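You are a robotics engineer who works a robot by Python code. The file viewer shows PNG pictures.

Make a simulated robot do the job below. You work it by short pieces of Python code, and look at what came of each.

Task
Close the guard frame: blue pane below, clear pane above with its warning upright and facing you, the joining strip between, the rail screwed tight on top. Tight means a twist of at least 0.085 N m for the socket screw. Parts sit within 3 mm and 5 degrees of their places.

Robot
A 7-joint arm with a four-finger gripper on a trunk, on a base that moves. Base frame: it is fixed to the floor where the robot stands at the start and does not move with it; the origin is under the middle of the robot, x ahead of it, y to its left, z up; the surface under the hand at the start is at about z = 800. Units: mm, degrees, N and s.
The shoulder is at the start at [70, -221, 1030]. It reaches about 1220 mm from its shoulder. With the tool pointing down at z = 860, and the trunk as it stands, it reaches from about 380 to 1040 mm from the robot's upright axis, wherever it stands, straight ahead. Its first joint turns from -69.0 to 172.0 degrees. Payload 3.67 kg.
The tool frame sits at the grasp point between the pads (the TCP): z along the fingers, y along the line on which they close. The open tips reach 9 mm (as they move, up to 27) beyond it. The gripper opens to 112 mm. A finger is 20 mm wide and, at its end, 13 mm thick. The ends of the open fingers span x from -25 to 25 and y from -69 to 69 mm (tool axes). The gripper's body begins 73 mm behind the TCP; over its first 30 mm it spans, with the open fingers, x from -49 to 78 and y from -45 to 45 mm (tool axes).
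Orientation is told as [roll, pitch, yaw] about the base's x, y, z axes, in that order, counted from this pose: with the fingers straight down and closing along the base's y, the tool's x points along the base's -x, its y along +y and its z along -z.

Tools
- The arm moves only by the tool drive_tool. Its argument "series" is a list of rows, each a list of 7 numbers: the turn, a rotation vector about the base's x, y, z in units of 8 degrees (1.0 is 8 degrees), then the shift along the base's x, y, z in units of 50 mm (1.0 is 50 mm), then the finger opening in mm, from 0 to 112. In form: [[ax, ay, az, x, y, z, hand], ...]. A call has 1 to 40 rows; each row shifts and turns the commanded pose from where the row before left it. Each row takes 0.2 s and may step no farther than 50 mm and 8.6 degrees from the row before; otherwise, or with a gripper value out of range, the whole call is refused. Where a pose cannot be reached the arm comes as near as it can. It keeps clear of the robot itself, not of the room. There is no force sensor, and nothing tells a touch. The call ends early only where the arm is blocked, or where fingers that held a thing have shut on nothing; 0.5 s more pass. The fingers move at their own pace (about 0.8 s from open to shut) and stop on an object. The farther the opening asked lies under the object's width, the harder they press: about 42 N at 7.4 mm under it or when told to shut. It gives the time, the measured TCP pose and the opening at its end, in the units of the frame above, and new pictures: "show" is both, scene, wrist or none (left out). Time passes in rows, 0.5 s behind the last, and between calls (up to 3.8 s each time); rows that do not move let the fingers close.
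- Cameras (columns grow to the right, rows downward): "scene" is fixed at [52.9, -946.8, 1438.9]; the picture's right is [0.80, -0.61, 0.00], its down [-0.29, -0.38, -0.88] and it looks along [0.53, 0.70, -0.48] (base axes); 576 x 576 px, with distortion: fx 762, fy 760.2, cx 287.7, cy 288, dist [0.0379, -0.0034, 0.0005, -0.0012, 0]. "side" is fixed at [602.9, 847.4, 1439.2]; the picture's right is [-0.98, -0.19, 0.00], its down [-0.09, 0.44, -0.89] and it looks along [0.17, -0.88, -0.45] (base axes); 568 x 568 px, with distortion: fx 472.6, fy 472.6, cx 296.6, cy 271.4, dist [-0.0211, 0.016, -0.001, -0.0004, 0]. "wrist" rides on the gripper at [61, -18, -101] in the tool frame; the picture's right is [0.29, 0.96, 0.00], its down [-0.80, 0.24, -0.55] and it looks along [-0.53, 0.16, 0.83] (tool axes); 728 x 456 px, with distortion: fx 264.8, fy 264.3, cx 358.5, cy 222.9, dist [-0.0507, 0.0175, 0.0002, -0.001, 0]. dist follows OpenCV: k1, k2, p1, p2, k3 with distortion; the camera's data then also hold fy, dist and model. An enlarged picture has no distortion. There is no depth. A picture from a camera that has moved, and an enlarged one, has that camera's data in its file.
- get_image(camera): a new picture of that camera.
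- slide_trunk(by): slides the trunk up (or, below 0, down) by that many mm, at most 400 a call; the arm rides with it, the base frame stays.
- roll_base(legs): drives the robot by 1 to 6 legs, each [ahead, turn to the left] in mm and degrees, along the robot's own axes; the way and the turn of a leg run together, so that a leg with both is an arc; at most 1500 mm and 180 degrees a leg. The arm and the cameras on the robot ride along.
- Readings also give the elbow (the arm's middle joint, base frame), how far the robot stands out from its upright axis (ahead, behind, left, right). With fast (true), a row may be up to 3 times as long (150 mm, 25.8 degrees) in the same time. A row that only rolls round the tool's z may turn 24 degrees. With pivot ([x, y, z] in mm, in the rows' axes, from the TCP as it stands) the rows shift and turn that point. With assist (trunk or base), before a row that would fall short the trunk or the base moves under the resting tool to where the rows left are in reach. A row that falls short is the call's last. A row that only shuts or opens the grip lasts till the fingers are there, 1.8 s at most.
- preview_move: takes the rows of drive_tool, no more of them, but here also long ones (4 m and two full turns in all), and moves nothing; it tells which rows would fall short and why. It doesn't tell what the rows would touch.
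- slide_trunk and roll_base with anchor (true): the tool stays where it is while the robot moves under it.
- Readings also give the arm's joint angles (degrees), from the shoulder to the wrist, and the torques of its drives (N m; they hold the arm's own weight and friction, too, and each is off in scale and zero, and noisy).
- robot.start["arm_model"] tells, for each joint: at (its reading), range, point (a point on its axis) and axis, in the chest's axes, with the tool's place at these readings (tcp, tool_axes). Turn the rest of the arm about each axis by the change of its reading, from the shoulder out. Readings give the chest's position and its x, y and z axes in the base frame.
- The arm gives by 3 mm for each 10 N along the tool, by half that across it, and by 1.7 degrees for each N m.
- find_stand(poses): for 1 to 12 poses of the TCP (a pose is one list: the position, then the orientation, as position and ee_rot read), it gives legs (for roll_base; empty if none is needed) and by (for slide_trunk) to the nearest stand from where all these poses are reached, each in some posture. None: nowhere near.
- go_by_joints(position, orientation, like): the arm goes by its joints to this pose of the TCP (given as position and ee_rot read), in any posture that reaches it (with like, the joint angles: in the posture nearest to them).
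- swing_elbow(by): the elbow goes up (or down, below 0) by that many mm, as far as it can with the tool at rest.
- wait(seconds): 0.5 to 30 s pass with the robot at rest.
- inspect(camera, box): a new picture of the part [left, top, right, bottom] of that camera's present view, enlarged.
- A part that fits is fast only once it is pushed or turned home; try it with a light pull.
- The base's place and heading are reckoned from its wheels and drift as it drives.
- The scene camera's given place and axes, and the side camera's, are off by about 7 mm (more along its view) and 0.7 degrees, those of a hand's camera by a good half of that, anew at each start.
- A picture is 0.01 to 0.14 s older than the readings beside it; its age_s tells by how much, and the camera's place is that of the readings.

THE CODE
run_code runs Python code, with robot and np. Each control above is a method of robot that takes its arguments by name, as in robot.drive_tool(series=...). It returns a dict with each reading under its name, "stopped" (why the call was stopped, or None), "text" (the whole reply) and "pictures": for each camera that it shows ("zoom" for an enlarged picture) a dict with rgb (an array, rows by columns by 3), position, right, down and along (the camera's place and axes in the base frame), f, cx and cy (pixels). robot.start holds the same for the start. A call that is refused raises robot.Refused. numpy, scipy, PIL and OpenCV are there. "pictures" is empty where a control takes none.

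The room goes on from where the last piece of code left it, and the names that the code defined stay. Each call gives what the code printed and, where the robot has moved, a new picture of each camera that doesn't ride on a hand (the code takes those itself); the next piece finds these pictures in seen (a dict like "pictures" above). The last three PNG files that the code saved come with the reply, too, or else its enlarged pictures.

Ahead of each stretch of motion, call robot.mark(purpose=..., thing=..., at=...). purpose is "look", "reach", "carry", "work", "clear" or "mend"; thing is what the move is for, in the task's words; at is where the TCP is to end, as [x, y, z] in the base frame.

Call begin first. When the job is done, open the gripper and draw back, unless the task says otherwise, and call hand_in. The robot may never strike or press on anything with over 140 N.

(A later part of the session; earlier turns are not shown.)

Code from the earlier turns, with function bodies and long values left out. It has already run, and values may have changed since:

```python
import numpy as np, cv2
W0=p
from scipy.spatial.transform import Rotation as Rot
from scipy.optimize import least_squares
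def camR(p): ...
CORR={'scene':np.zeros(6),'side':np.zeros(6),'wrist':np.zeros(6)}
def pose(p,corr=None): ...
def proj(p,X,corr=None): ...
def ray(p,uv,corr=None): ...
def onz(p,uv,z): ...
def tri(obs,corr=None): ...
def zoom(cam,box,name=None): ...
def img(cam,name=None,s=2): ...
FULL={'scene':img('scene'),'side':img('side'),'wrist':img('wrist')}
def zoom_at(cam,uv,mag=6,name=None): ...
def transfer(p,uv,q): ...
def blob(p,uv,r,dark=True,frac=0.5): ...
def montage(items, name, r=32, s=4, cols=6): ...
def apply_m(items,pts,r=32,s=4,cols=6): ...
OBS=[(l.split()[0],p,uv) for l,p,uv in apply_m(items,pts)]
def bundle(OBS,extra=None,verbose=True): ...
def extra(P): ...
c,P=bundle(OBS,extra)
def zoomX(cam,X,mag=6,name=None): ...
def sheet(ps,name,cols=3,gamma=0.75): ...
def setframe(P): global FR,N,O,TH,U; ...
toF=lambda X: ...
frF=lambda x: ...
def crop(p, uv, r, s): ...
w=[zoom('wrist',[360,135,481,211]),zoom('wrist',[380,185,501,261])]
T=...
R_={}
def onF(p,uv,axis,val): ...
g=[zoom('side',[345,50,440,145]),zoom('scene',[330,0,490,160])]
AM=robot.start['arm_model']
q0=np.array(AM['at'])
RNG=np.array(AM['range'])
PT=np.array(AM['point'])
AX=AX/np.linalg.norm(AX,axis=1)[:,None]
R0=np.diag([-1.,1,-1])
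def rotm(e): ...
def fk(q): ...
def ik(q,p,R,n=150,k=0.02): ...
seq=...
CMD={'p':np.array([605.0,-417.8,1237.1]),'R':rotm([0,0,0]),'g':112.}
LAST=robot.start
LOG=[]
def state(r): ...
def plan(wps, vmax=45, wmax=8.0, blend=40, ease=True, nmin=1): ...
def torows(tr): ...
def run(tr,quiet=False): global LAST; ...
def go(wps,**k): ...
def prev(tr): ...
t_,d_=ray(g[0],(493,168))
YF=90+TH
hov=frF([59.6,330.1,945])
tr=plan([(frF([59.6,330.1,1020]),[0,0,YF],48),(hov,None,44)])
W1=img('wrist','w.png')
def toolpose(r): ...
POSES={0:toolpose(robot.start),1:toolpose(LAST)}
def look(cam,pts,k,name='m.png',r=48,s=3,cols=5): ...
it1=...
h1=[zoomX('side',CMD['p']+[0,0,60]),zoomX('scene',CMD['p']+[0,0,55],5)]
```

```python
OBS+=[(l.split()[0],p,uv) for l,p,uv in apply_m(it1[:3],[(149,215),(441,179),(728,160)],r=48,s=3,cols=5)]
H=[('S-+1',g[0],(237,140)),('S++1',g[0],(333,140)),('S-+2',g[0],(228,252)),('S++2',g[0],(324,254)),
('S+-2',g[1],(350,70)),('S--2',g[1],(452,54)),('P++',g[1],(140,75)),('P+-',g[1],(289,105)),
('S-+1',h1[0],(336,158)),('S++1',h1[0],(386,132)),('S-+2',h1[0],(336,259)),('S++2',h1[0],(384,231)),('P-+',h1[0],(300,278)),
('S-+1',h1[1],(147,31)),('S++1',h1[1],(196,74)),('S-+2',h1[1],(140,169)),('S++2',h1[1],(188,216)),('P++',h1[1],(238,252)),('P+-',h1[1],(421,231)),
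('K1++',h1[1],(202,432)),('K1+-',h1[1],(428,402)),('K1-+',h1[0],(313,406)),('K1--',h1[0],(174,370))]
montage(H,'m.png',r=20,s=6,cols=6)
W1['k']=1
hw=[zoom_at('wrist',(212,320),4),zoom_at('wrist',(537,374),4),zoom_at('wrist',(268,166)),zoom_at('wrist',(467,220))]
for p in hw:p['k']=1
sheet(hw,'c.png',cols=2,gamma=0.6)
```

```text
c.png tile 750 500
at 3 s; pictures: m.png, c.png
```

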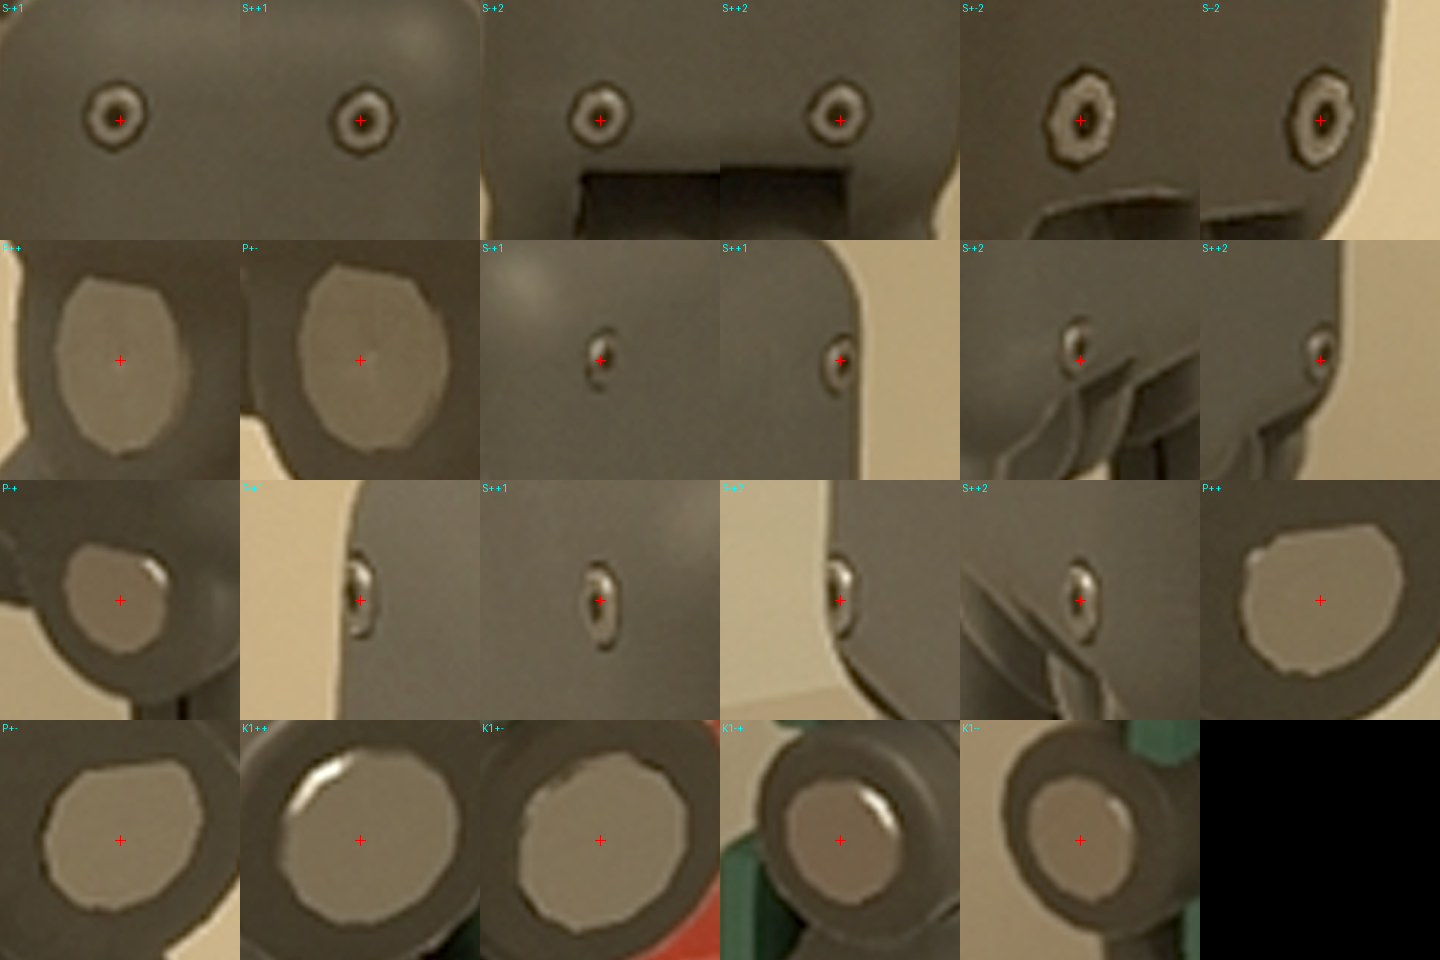

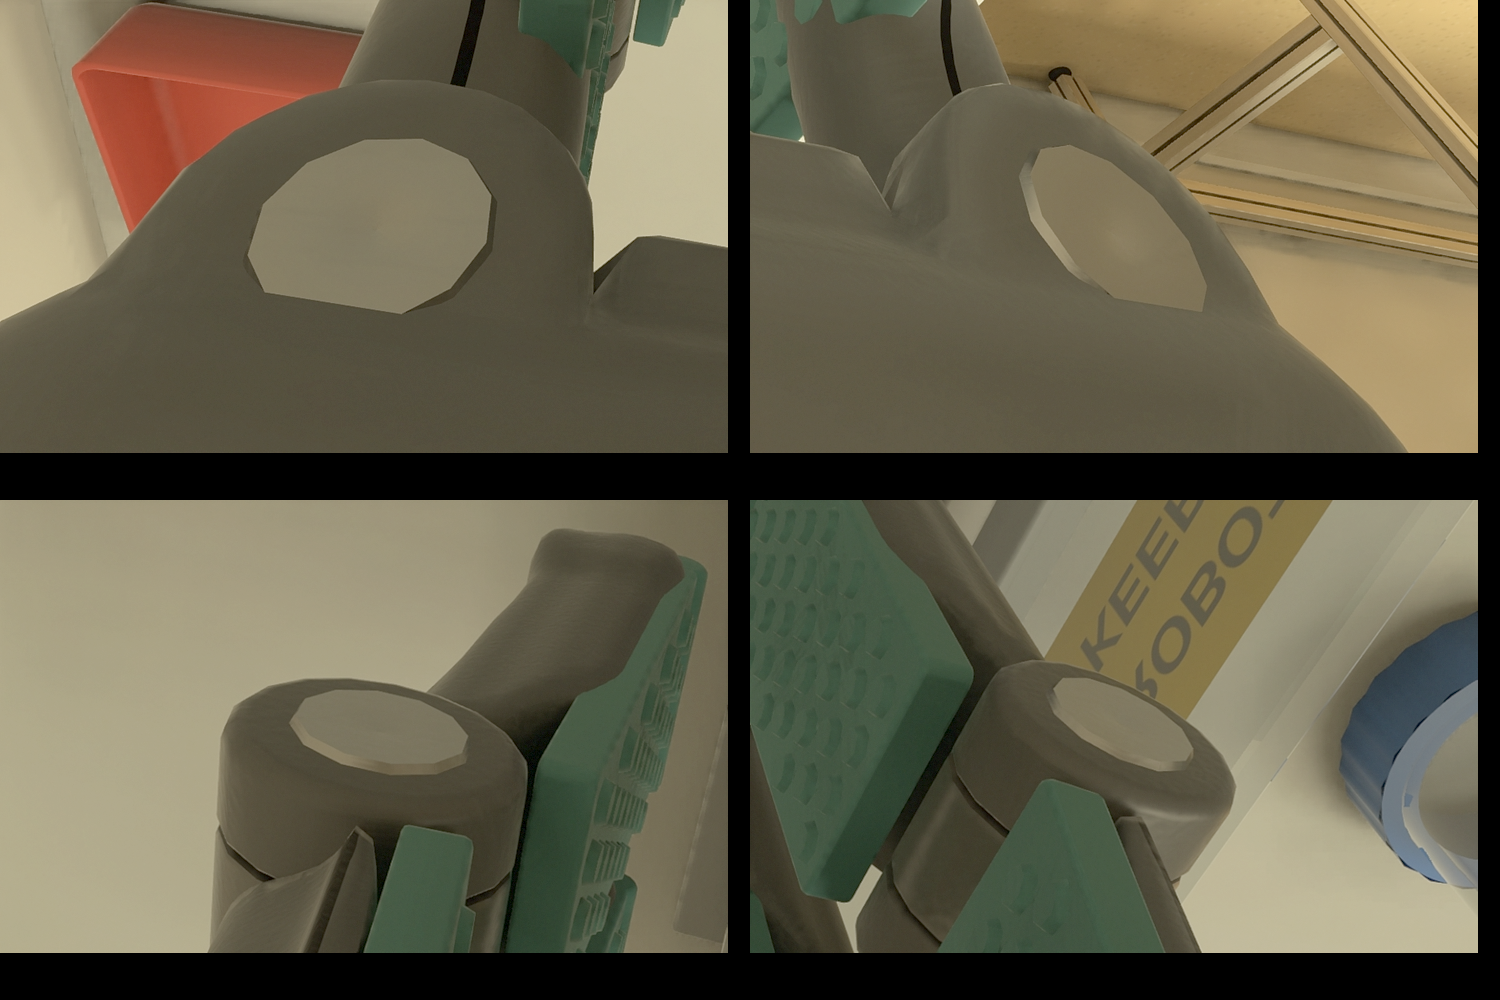

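```python
HOBS=apply_m(H,[(116,116),(365,122),(601,115),(839,115),(1085,119),(1326,120),
(119,362),(371,358),(604,358),(843,363),(1081,347),(1324,356),
(116,591),(355,595),(597,606),(835,594),(1078,603),(1323,594),
(123,831),(373,838),(603,843),(840,843),(1080,841)],r=20,s=6,cols=6)
HOBS+=[('P+-',hw[0],np.array([374.3,224.4])),('P++',hw[1],np.array([367.2,231.1])),('K1+-',hw[2],np.array([379,225.])),('K1++',hw[3],np.array([372,218.5]))]
CAMREAD={0:(W0['position'],camR(W0)),1:(W1['position'],camR(W1))}
HE0=(np.array([61.,-18,-101]),Rot.from_rotvec(np.radians([-28.92,-21.46,71.11])).as_matrix())
def pert(T,c): return T[0]+T[1]@c[:3],T[1]@Rot.from_rotvec(np.radians(c[3:])).as_matrix()
def comp(A,B): return A[0]+A[1]@B[0],A[1]@B[1]
def inv(A): return -A[1].T@A[0],A[1].T
def diff(A,B): return np.r_[B[0]-A[0],np.degrees(Rot.from_matrix(B[1]@A[1].T).as_rotvec())]
def pin(p,T,X):
    q=(np.asarray(X)-T[0])@T[1];return np.stack([p['f']*q[...,0]/q[...,2]+p['cx'],p['f']*q[...,1]/q[...,2]+p['cy']],-1)
V={'scene':CORR['scene'].copy(),'side':CORR['side'].copy(),'he':np.zeros(6),'heN':np.zeros(6),'S':np.array([18,45,-128,-83.]),'P':np.array([26,30,-75.]),'K1':np.array([25,33,-23.])}
for k in P:V['w'+k]=P[k].copy()
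def hpt(n,V):
    if n[0]=='S': s=V['S'];return np.array([s[0]*int(n[1]+'1'),s[1]*int(n[2]+'1'),s[1+int(n[3])]])
    if n[-1] in '+-': return V[n[:-2]]*np.array([int(n[-2]+'1'),int(n[-1]+'1'),1])
    return V[n]
NOM={c:(np.array(FULL[c]['position']),camR(FULL[c])) for c in('scene','side')}
KMOVE=999
def solve(verbose=True):
    global P,TP,HE
    for k in POSES: V.setdefault('t%d'%k,np.zeros(6))
    keys=list(V);idx=np.cumsum([0]+[len(V[k]) for k in keys])
    un=lambda x:{k:x[idx[i]:idx[i+1]] for i,k in enumerate(keys)}
    def res(x,rep=False):
        v=un(x);r=[];rp=[]
        C={c:pert(NOM[c],v[c]) for c in NOM};he=pert(HE0,v['he']);heN=pert(HE0,v['heN'])
        tp={k:pert(POSES[k],v['t%d'%k]) for k in POSES}
        sg=np.array([.7,.7,.7,.15,.15,.15])
        for k in POSES:
            r.append(v['t%d'%k]/sg)
            if k in CAMREAD: r.append(diff(comp(tp[k],heN),CAMREAD[k])/sg)
        if 'base' in v:
            B=(np.r_[v['base'][:3]],Rot.from_rotvec(np.radians(v['base'][3:])).as_matrix());r.append(v['base']/[20,20,.5,.03,.03,3])
            tp={k:(comp(B,t) if k<KMOVE else t) for k,t in tp.items()}
        cam=lambda p:comp(tp[p['k']],he) if p['cam']=='wrist' else C[p['cam']]
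        for n,p,uv in OBS:
            e=pin(p,cam(p),v['w'+n])-uv;r.append(e/0.6);rp.append((n,p['cam'],p['k'],e))
        for n,p,uv in HOBS:
            t=tp[p['k']];e=pin(p,cam(p),t[0]+t[1]@hpt(n,v))-uv;r.append(e/(2.5 if p['cam']=='wrist' else 0.6));rp.append((n,p['cam'],p['k'],e))
        for c in NOM:r.append(v[c]/[5,5,8,.5,.5,.5])
        r.append(v['he']/[3,3,4,.3,.3,.3]);r.append(v['heN']/[.3,.3,.3,.3,.3,.3])
        r.append(extra({k[1:]:v[k] for k in v if k[0]=='w'}))
        if rep: return rp,tp,he
        return np.concatenate(r)
    s=least_squares(res,np.concatenate([V[k] for k in keys]),method='lm')
    V.update(un(s.x));rp,TP,HE=res(s.x,True)
    CORR['scene']=V['scene'];CORR['side']=V['side']
    P={k[1:]:V[k] for k in V if k[0]=='w'};setframe(P)
    if verbose:
        sd=un(np.sqrt(np.diag(np.linalg.inv(s.jac.T@s.jac))))
        print('cost',s.cost,len(s.fun)-len(s.x))
        for k in keys:
            if k[0]!='w' or 'hole' in k: print(k,V[k],sd[k])
        print('O',O,TH,'big',[(n,c,k,e.round(1)) for n,c,k,e in rp if np.abs(e).max()>1.2])
solve()
def pose(p,corr=None):
    if p['cam']=='wrist':
        if 'T' in p: return comp(p['T'],HE)
        if p.get('k') in TP: return comp(TP[p['k']],HE)
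        return comp(comp((np.array(p['position']),camR(p)),inv(pert(HE0,V['heN']))),HE)
    return pert(NOM[p['cam']],V[p['cam']])
def show(T): return 'F '+str(toF(T[0]))+' rot(n,u,z) '+str(np.degrees(Rot.from_matrix(T[1]@rotm([0,0,90+TH]).T).as_rotvec())@FR)
print(show(TP[1]),show((CMD['p'],CMD['R'])))
print(diff(POSES[0],TP[0]),diff((CMD['p'],CMD['R']),TP[1]))
for k,o in T.items():
    X,e=tri(o);R_[k]=X;print(k,X,toF(X),e)
```

```text
cost 15.34134903680658 95
scene [ -3.09   1.32 -12.15   0.05   0.18   0.61] [1.46 2.38 1.56 0.04 0.08 0.06]
side [ 4.26  2.65 -4.54  0.49 -0.08  0.11] [2.1  2.53 1.7  0.05 0.09 0.06]
he [ 1.86 -1.57 -2.15  0.03 -0.32  0.08] [0.16 1.47 2.2  0.08 0.08 0.07]
heN [ 0.04  0.02 -0.07 -0.01  0.01 -0.04] [0.27 0.27 0.27 0.12 0.12 0.12]
S [  19.03   40.9  -129.35  -87.37] [0.08 0.2  2.63 2.63]
P [ 26.39  28.03 -78.3 ] [0.26 0.09 2.63]
K1 [ 26.42  35.2  -22.77] [0.26 0.09 2.64]
wholeA [ 665.79 -413.84 1030.02] [0.44 0.41 2.64]
wholeB [ 572.66 -634.94 1030.03] [0.66 0.5  2.64]
t0 [ 0.35  0.23 -0.5   0.01  0.05  0.02] [0.42 0.42 0.41 0.06 0.08 0.09]
t1 [-0.74 -0.46  0.12 -0.04 -0.03  0.07] [0.43 0.44 0.41 0.07 0.07 0.09]
O [ 619.22 -524.39    0.  ] -22.841193532245082 big [('P++', 'wrist', 1, array([-0.7, -1.7])), ('K1+-', 'wrist', 1, array([2.1, 0.5]))]
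F [ 61.18 333.61 945.88] rot(n,u,z) [ 0.13 -0.06  0.37] F [ 62.5  332.39 945.  ] rot(n,u,z) [0.   0.   0.08]
[-0.35  0.23  0.49 -0.01  0.05 -0.02] [-0.74  1.64  0.88  0.1  -0.11  0.29]
st near L top [787.72   3.46 817.76] [-49.62 551.87 817.76] [0.06 0.06]
st near R top [796.93  -5.28 817.94] [-37.73 547.38 817.94] [0.01 0.01]
st near L bot [787.65   3.45 800.  ] [-49.68 551.82 800.  ] [0.12 0.12]
st far L top [923.94 146.44 818.03] [ 20.43 736.51 818.03] [0.22 0.22]
st far R top [933.33 138.   817.77] [ 32.35 732.38 817.77] [0.03 0.03]
blue far front [ 840.84 -147.69  884.65] [ 58.01 433.19 884.65] [0.18 0.07 0.23]
blue far back [ 844.57 -148.8   884.63] [ 61.88 433.61 884.63] [0.12 0.18 0.23]
blue near front [ 760.2  -338.1   884.66] [ 57.61 226.4  884.66] [0.44 0.44]
blue near back [ 763.58 -339.12  884.89] [ 61.11 226.78 884.89] [0.35 0.35]
clear near front [ 678.43 -303.03  909.52] [-31.36 226.98 909.52] [0.22 0.22]
clear near back [ 681.95 -304.36  909.64] [-27.6  227.13 909.64] [0.16 0.16]
clear far front [ 757.81 -114.36  911.88] [-31.45 431.67 911.88] [1.34 1.34]
key tip [ 443.96 -501.54  814.56] [-170.39  -46.97  814.56] [0.01 0.01]
at 3 s; pictures: none, as the robot has not moved
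```

```python
CMD['p']=CMD['p']+np.array([-0.4,0.5,0.8])
YF=90+TH
tgt=frF([59.9,329.5,884])
tr=plan([(tgt,[0,0,YF],30)],vmax=25)
tr.append((tr[-1][0],tr[-1][1],0.))
run(tr)
def est(r=None,verbose=True):
    r=r or LAST
    f=img('wrist');A=toolpose(r);B=comp((np.array(f['position']),camR(f)),inv(pert(HE0,V['heN'])))
    if verbose: print('tcp ',show(A));print('cam ',show(B));print('cmd ',show((CMD['p'],CMD['R'])))
    return A,B,f
A_,B_,f_=est()
img('wrist','w.png')
h2=[zoomX('side',CMD['p']+[0,0,40]),zoomX('scene',CMD['p']+[0,0,55],5)]
sheet(h2,'c.png',gamma=0.55)
```

```text
t 4.8 pos [801.5, -243.8, 884.0] F [ 59.06 329.34 884.  ] rot [-0.1, -0.2, 67.2] grip 5.1 stopped None
  cmd-pos [ 0.83 -0.18  0.  ] q [140.7, 0.5, -2.0, 94.2, 1.4, -46.4, -69.9] tq [60.23, 0.35, 1.53, -11.36, 0.14, -0.02, 0.09] chest [0.8, -1.1, 1030.1]
tcp  F [ 59.06 329.34 884.  ] rot(n,u,z) [ 0.2  -0.1   0.04]
cam  F [ 59.22 328.48 883.32] rot(n,u,z) [ 0.11 -0.07  0.01]
cmd  F [ 59.9 329.5 884. ] rot(n,u,z) [0. 0. 0.]
c.png tile 600 600
at 5 s; pictures: scene, side, w.png, c.png
```

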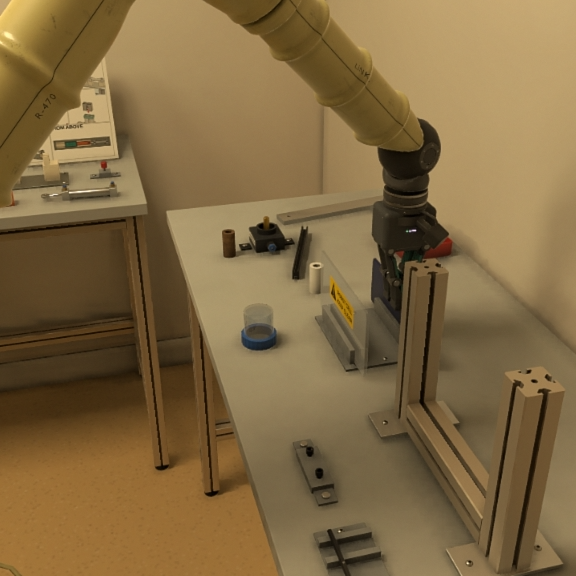

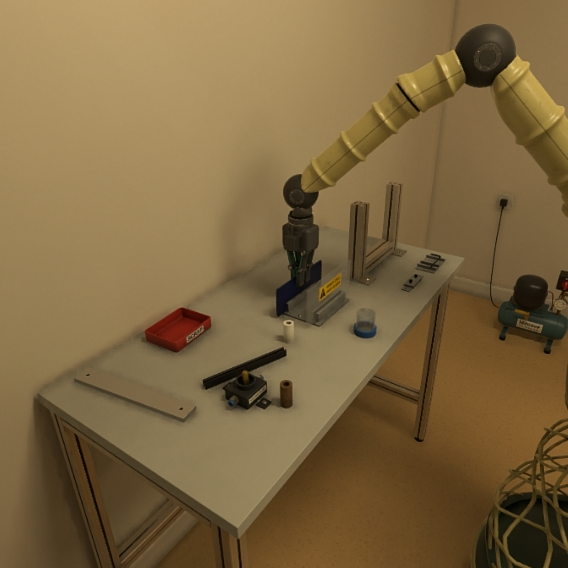

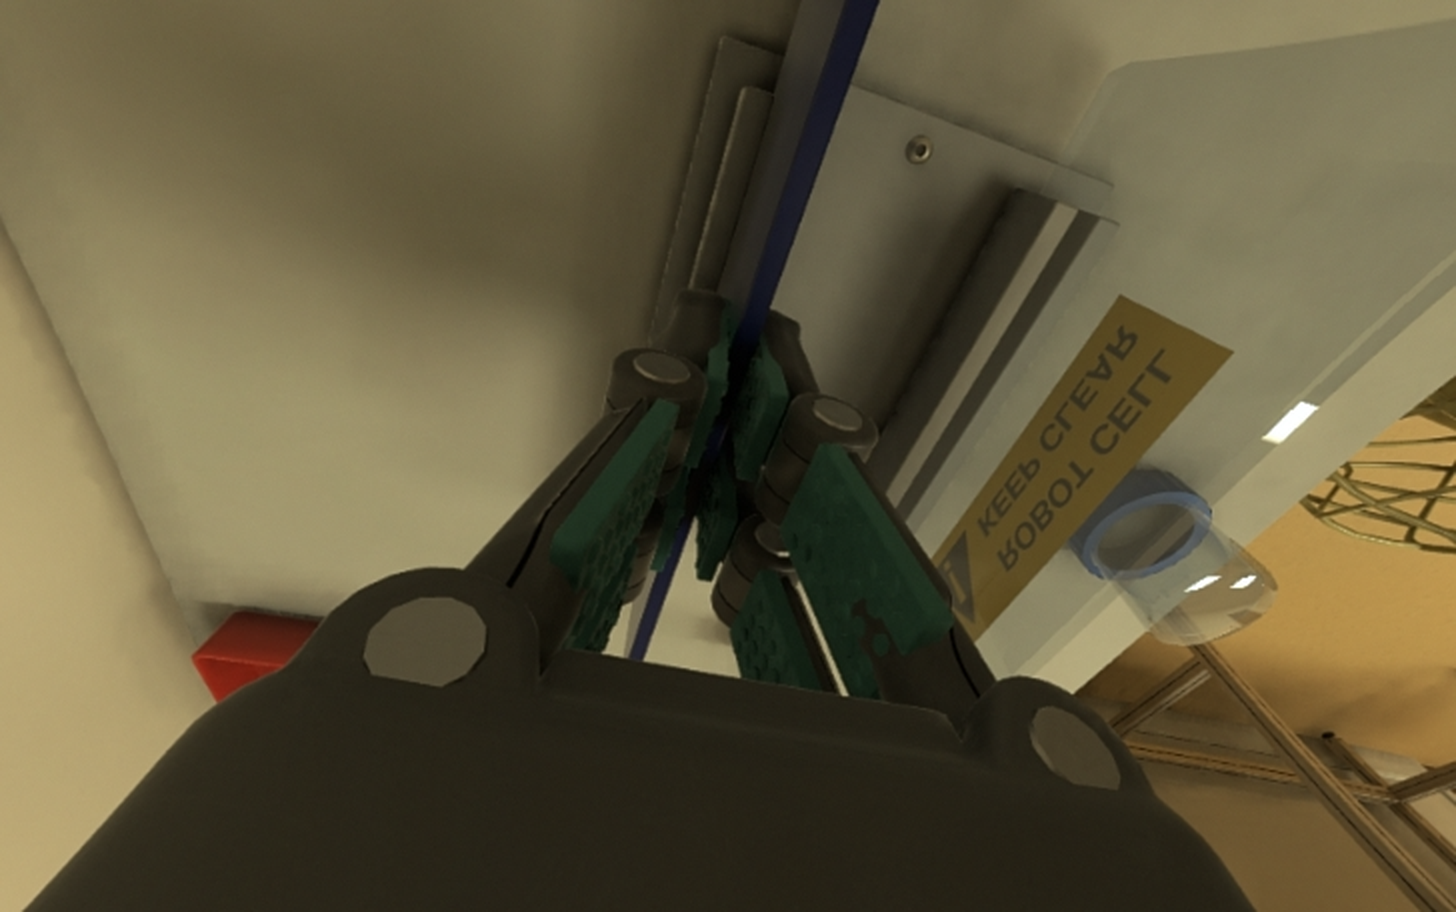

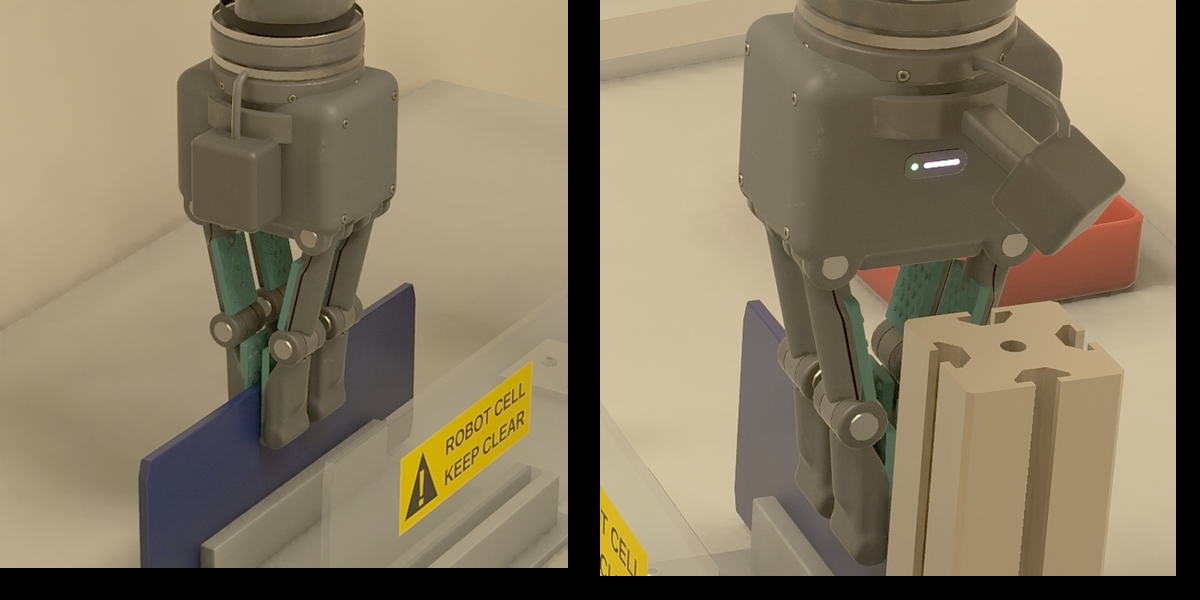

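```python
robot.mark(purpose='carry',thing='blue pane',at=frF([0,0,911]).tolist())
tr=plan([(frF([59.9,329.5,970]),None,None),(frF([35,305,1155]),None,None),(frF([0.3,-0.7,1150]),None,None),(frF([0.3,-0.7,1115]),None,None)],blend=40)
prev(tr);print(len(tr))
run(tr)
A_,B_,f_=est()
def draw(p,lines,col=(255,0,0),gam=0.7,s=1):
    im=(255*(p['rgb']/255.)**gam).astype(np.uint8).copy()
    for L in lines:
        uv=proj(p,np.array(L))
        if np.abs(uv).max()<1e5: cv2.polylines(im,[np.round(uv*16).astype(np.int32)],False,col,1,cv2.LINE_AA,4)
    q=dict(p);q['rgb']=im;return q
def cz(cam,X,r=100,s=3):
    z=zoomX(cam,X);return crop(z,proj(z,X),r,s)
v=[cz('scene',frF([0,104,1036]),75,4),cz('scene',frF([0,-104,1036]),100,3),cz('side',frF([0,104,1036]),50,6),cz('side',frF([0,-104,1036]),50,6)]
sheet(v,'c.png',cols=2,gamma=0.6)
```

```text
every row is in reach
16
t 6.8 pos [763.3, -269.3, 1144.2] F [  33.76  291.01 1144.2 ] rot [-0.1, -0.2, 67.2] grip 0.1 stopped stopped in row 8: the held thing left the tool; the commanded pose is now the measured one
  cmd-pos [-144.07 -255.85  -29.2 ] q [157.8, 1.0, -4.3, 87.8, 1.0, -69.9, -71.7] tq [50.4, 1.05, 1.47, -13.57, 0.02, -0.03, 0.16] chest [1.0, -0.9, 1029.4]
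time: 6.8
position: [763.3, -269.3, 1144.2]
ee_rot: [-0.1, -0.2, 67.2]
grip_width: 0.1
joint angles: [157.8, 1.0, -4.3, 87.8, 1.0, -69.9, -71.7]
joint torques: [50.4, 1.05, 1.47, -13.57, 0.02, -0.03, 0.16]
elbow: [301.5, -233.8, 1494.7]
joints allow a turn about the tool's z of: [80.0, -140.0]
trunk travel left (down, up): [-477.0, 363.0]
robot x, y, heading: [-4.3, 2.1, -0.0]
stands out: [813.0, 280.0, 300.0, 357.0]
chest position: [1.0, -0.9, 1029.4]
chest axes: [[1.0, 0.0001, -0.0005], [-0.0001, 1.0, 0.0001], [0.0005, -0.0001, 1.0]]
stopped in row 8: the held thing left the tool; the commanded pose is now the measured one
tcp  F [  33.76  291.01 1144.2 ] rot(n,u,z) [ 0.2  -0.1   0.04]
cam  F [  33.03  290.56 1144.66] rot(n,u,z) [ 0.21  0.01 -0.  ]
cmd  F [   0.3   -0.7 1115. ] rot(n,u,z) [0. 0. 0.]
c.png tile 600 600
at 7 s; pictures: scene, side, c.png
```

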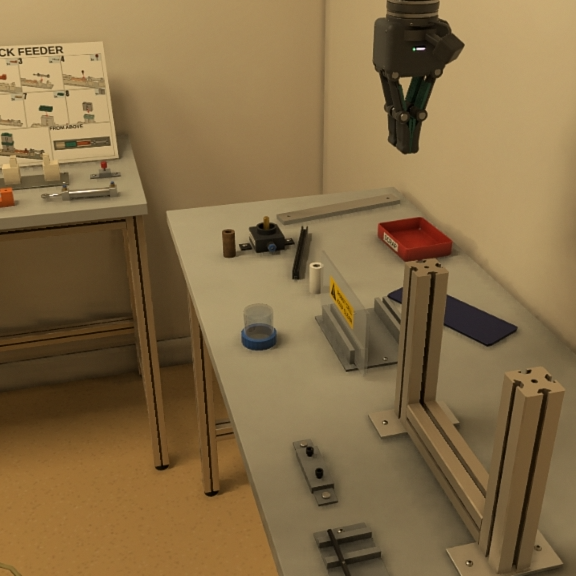

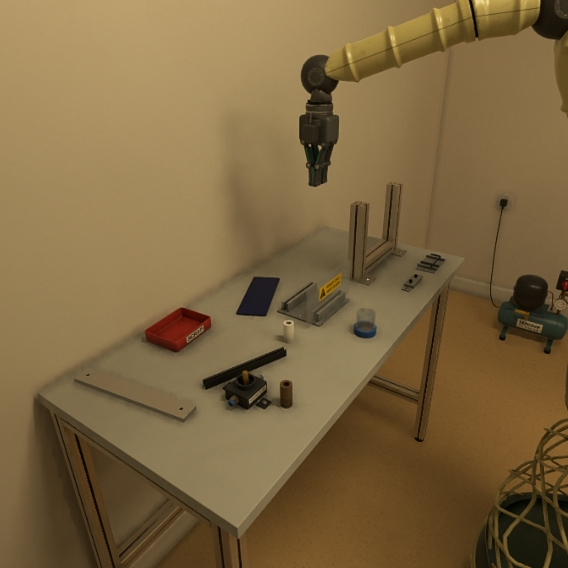

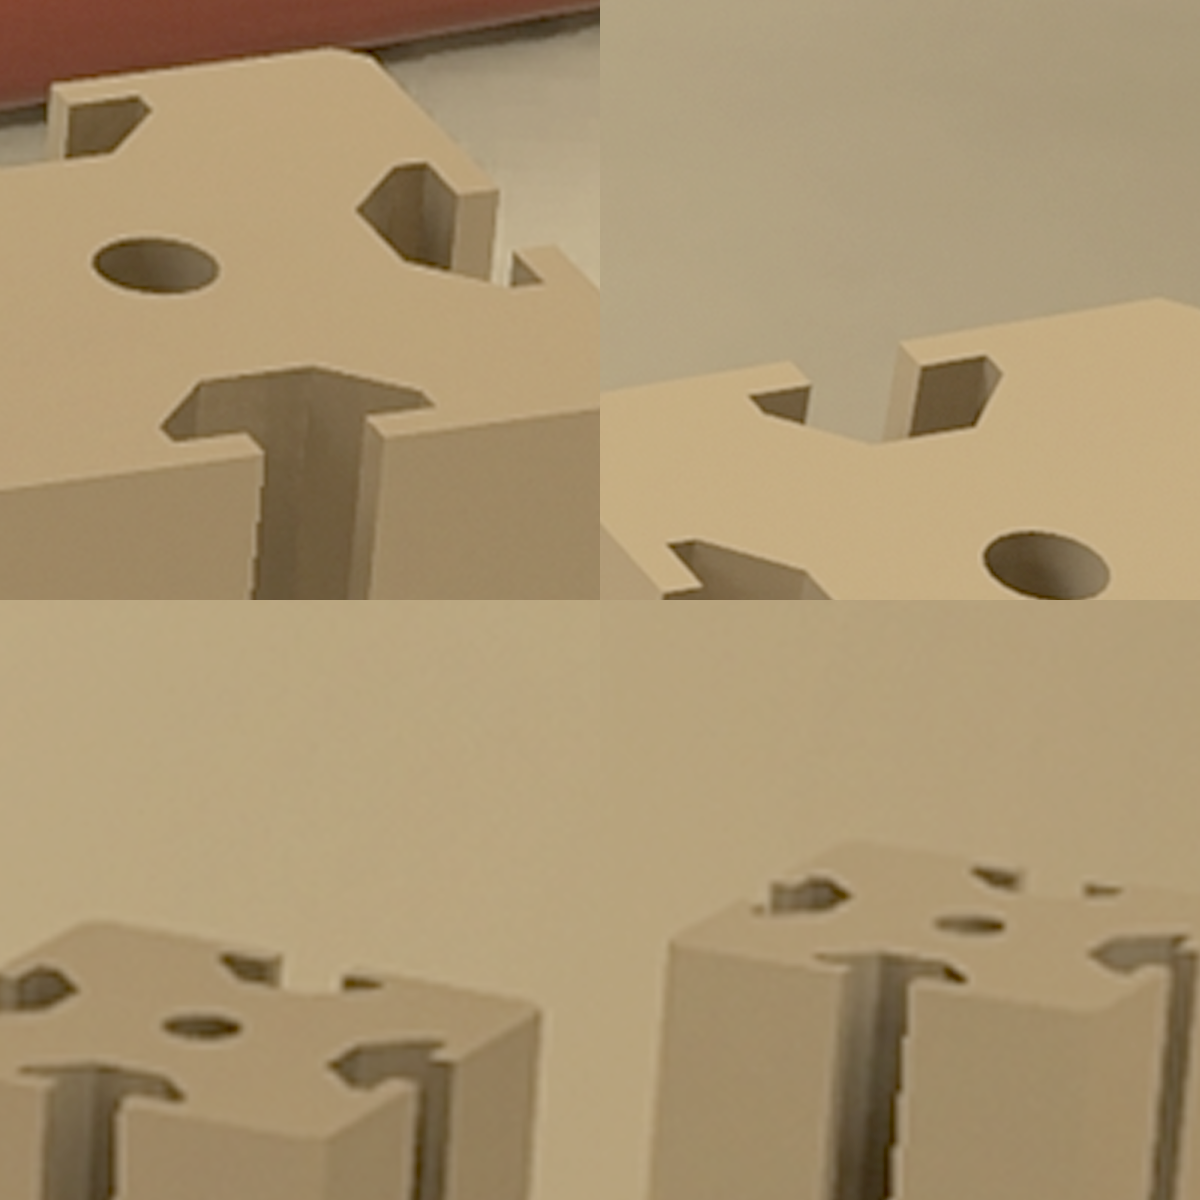

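```python
print([t[2] for t in tr])
CMD.update(p=(A_[0]+B_[0])/2,R=pert(A_,np.r_[0,0,0,A_[1].T@diff(A_,B_)[3:]/2])[1])
Wt=dict(W1);Wt['T']=(np.zeros(3),np.eye(3))
def onax(p,uv,ax,val):
    t,d=ray(p,uv);return t+d*(val-t[ax])/d[ax]
print('knuckles at grip',onax(Wt,(331.2,183.7),0,26.42),onax(Wt,(418.8,206),0,26.42))
print('knuckles pose1',onax(Wt,(268,165.5),0,26.42),onax(Wt,(467.5,219.5),0,26.42))
print('pane top',[onax(Wt,np.array(uv)/2-.25,2,-1) for uv in [(845,0),(878,5),(630,655),(644,657)]])
img('wrist','w.png')
pb=[zoom('scene',[380,245,525,390]),zoom('side',[220,250,315,345]),zoomX('scene',CMD['p']+[0,0,20],6)]
sheet(pb,'c.png',gamma=0.55)
```

```text
[0.0, 0.0, 0.0, 0.0, 0.0, 0.0, 0.0, 0.0, 0.0, 0.0, 0.0, 0.0, 0.0, 0.0, 0.0, 0.0]
knuckles at grip [ 26.42 -15.25 -24.4 ] [ 26.42  15.35 -23.6 ]
knuckles pose1 [ 26.42 -35.74 -23.3 ] [ 26.42  34.09 -23.85]
pane top [array([81.87, -2.61, -1.  ]), array([82.77,  2.37, -1.  ]), array([-84.02,  -2.28,  -1.  ]), array([-83.75,   2.15,  -1.  ])]
c.png tile 600 600
at 7 s; pictures: w.png, c.png
```

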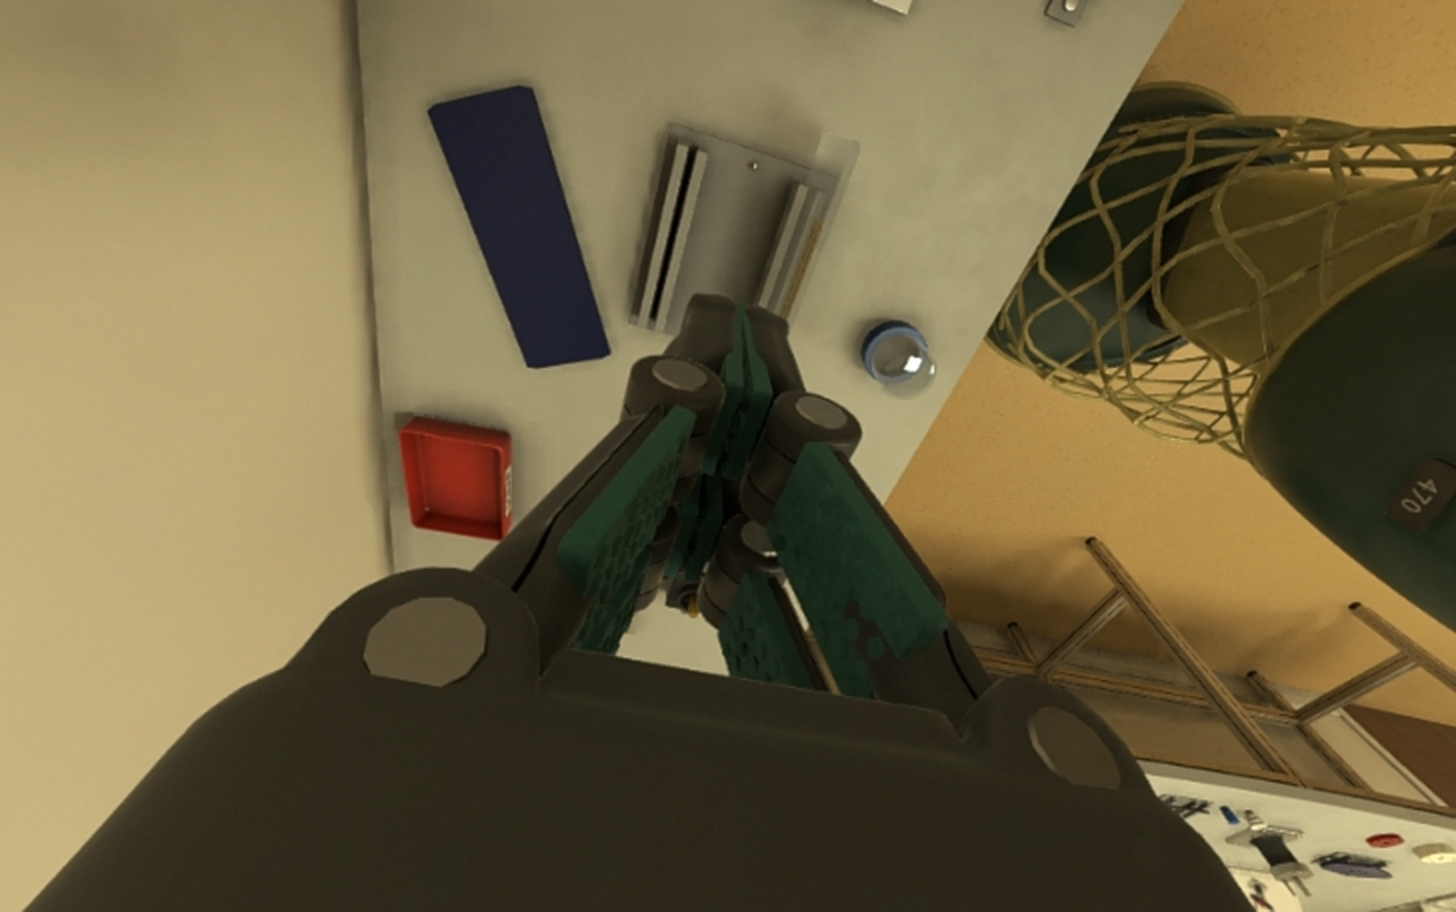

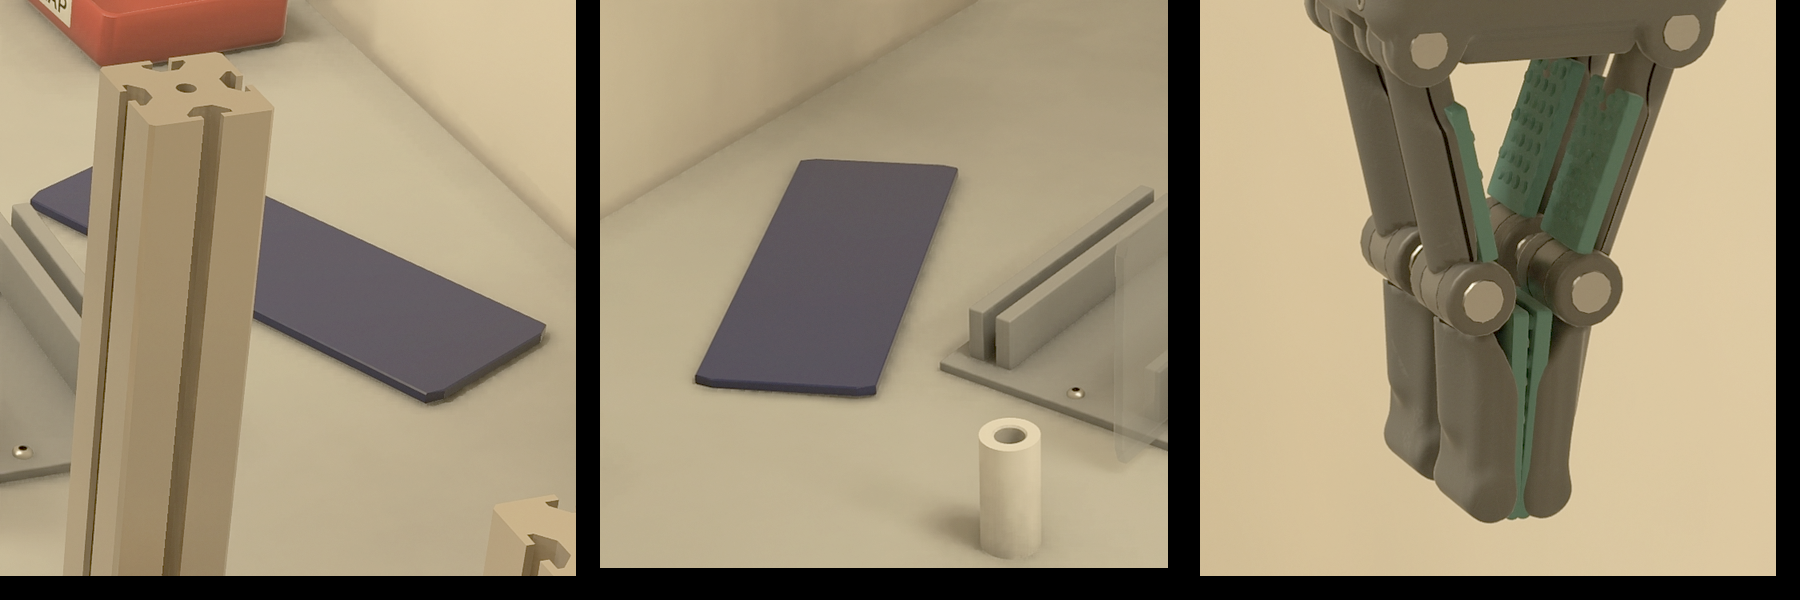

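```python
def edgefit(p,X0,X1,n=25,w=8,sign=0,chan=None,plot=None):
    # subpixel edge points near the projected 3D segment
    a_,b_=proj(p,X0),proj(p,X1);d=(b_-a_)/np.linalg.norm(b_-a_);nn=np.array([-d[1],d[0]])
    im=p['rgb'].astype(np.float32);g_=im.mean(2) if chan is None else im@np.array(chan,np.float32)
    g_=cv2.GaussianBlur(g_,(0,0),0.8);H_,W_=g_.shape;out=[]
    from scipy.ndimage import map_coordinates
    s=np.arange(-w,w+.01,.25)
    for t in np.linspace(0,1,n):
        c=a_+(b_-a_)*t
        if not(w<c[0]<W_-w and w<c[1]<H_-w):continue
        pr=np.mean([map_coordinates(g_,((c+k*d)[None]+s[:,None]*nn).T[::-1],order=1) for k in(-2,-1,0,1,2)],0)
        gr=np.convolve(np.gradient(pr),np.hanning(9)/np.hanning(9).sum(),'same');gr=np.abs(gr) if sign==0 else gr*sign
        out.append(c+s[np.argmax(gr)]*nn)
    return np.array(out)
def fitline(Q):
    Q=np.array(Q);m=np.ones(len(Q),bool)
    for i in range(4):
        c=Q[m].mean(0);d=np.linalg.svd(Q[m]-c)[2][0];e=np.linalg.norm((Q-c)-np.outer((Q-c)@d,d),axis=1);m=e<=max(2.5*np.median(e),1e-3)
    return c,d,e[m].mean()
cs=[onz(pb[1],uv,805) for uv in[(96,376),(201,161),(358,168),(275,388)]]
print(np.array(cs),toF(np.array(cs)))
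wz=zoom('wrist',[140,30,400,193],'w.png')
for p in (pb[1],wz):
    L=[]
    for X0,X1 in((cs[0],cs[1]),(cs[3],cs[2])):
        e=edgefit(p,X0*.9+X1*.1,X0*.1+X1*.9,w=10);L.append(fitline([onz(p,uv,804.6) for uv in e]))
    d=L[0][1]*np.sign(L[0][1][1]);nn=np.array([d[1],-d[0],0])
    print(p['cam'],[np.degrees(np.arctan2(l[1][1],l[1][0]))%180 for l in L],[(l[0]-np.mean(cs,0))@nn for l in L],[l[2] for l in L])
print(np.mean(cs,0),toF(np.mean(cs,0)))
print([onz(pb[0],uv,805) for uv in [(32,201),(427,394),(545,325)]])
# finger tips now
tz=[zoomX('scene',CMD['p']),zoomX('side',CMD['p'])]
tz=[crop(z,proj(z,CMD['p']-[0,0,20]),100,3) for z in tz]
sheet(tz,'c.png',gamma=0.5)
```

```text
[[ 952.15 -145.74  805.  ]
 [ 963.22 -352.74  805.  ]
 [ 884.82 -359.77  805.  ]
 [ 873.74 -150.56  805.  ]] [[159.84 478.2  805.  ]
 [250.39 291.72 805.  ]
 [180.87 254.81 805.  ]
 [ 89.44 443.31 805.  ]]
side [np.float64(93.04264346455471), np.float64(93.03771499429438)] [np.float64(40.28301848589204), np.float64(-39.042473810079)] [np.float64(0.03488647045940029), np.float64(2.3026831828134107e-13)]
wrist [np.float64(93.19537670863629), np.float64(93.13399895423296)] [np.float64(39.32371640297042), np.float64(-41.22052095123304)] [np.float64(0.03418343778676038), np.float64(0.036956956513271605)]
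[ 918.48 -252.2   805.  ] [170.14 367.01 805.  ]
[array([ 873.33, -152.99,  805.  ]), array([ 885.22, -358.27,  805.  ]), array([ 962.55, -354.53,  805.  ])]
c.png tile 600 600
at 7 s; pictures: w.png, c.png
```

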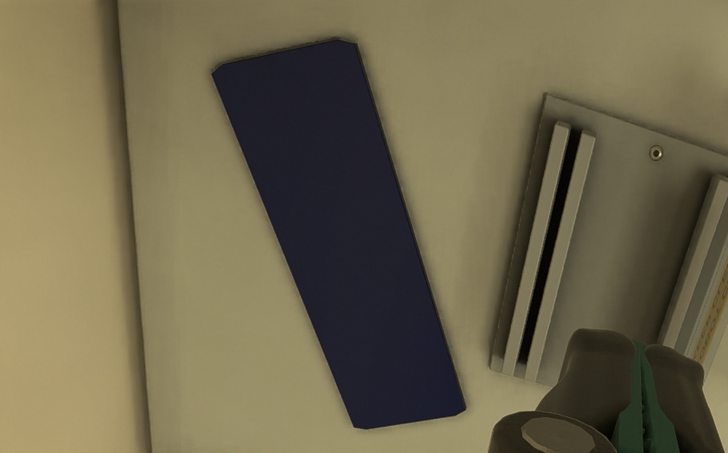

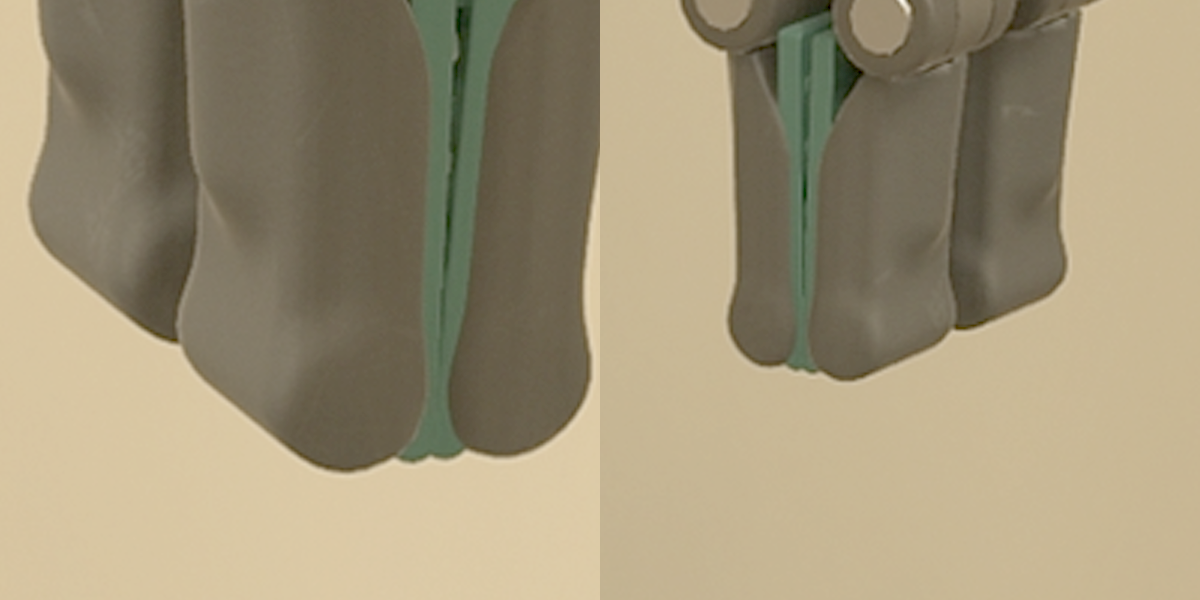

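```python
def intool(p,uv,Tt,ax,val):
    t,d=ray(p,uv);t=Tt[1].T@(t-Tt[0]);d=Tt[1].T@d;return t+d*(val-t[ax])/d[ax]
Tn=(CMD['p'],CMD['R'])
print(intool(tz[0],(430,458),Tn,0,24),intool(tz[1],(202,370),Tn,0,-24))
ext=lambda o:-78.3+np.sqrt(56**2-(o/2-14.9)**2)+49.3
print(ext(0),ext(80),ext(92))
pc=np.array([918.4,-252.8,0])
robot.mark(purpose='mend',thing='blue pane',at=[918.4,-252.8,821.5])
tr=plan([(pc+[0,0,930],[0,0,93.1],92),(pc+[0,0,823],None,92)],vmax=40)
prev(tr);run(tr)
A_,B_,f_=est()
img('wrist','w.png')
tz=[zoomX('scene',CMD['p']),zoomX('side',CMD['p'])]
tz=[tz[0],crop(tz[1],proj(tz[1],CMD['p']-[0,0,10]),150,2)]
sheet(tz,'c.png',gamma=0.5)
```

```text
[24.   -0.53 24.37] [-24.    -0.61  24.21]
24.981385680621422 21.059864162820098 17.57026948601436
every row is in reach
t 9.6 pos [917.7, -253.5, 824.2] F [169.92 365.51 824.2 ] rot [0.0, -0.1, 92.9] grip 91.3 stopped None
  cmd-pos [ 0.7  0.7 -1.2] q [125.9, 4.5, 2.8, 72.9, -6.0, -53.2, -91.3] tq [72.02, 0.79, 2.28, -11.56, -0.02, 0.12, 0.06] chest [0.6, -1.0, 1029.5]
tcp  F [169.92 365.51 824.2 ] rot(n,u,z) [ 0.1   0.02 25.74]
cam  F [169.44 366.34 822.68] rot(n,u,z) [ 0.02  0.05 25.84]
cmd  F [170.29 366.43 823.  ] rot(n,u,z) [ 0.    0.   25.94]
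c.png tile 600 600
at 10 s; pictures: scene, side, w.png, c.png
```

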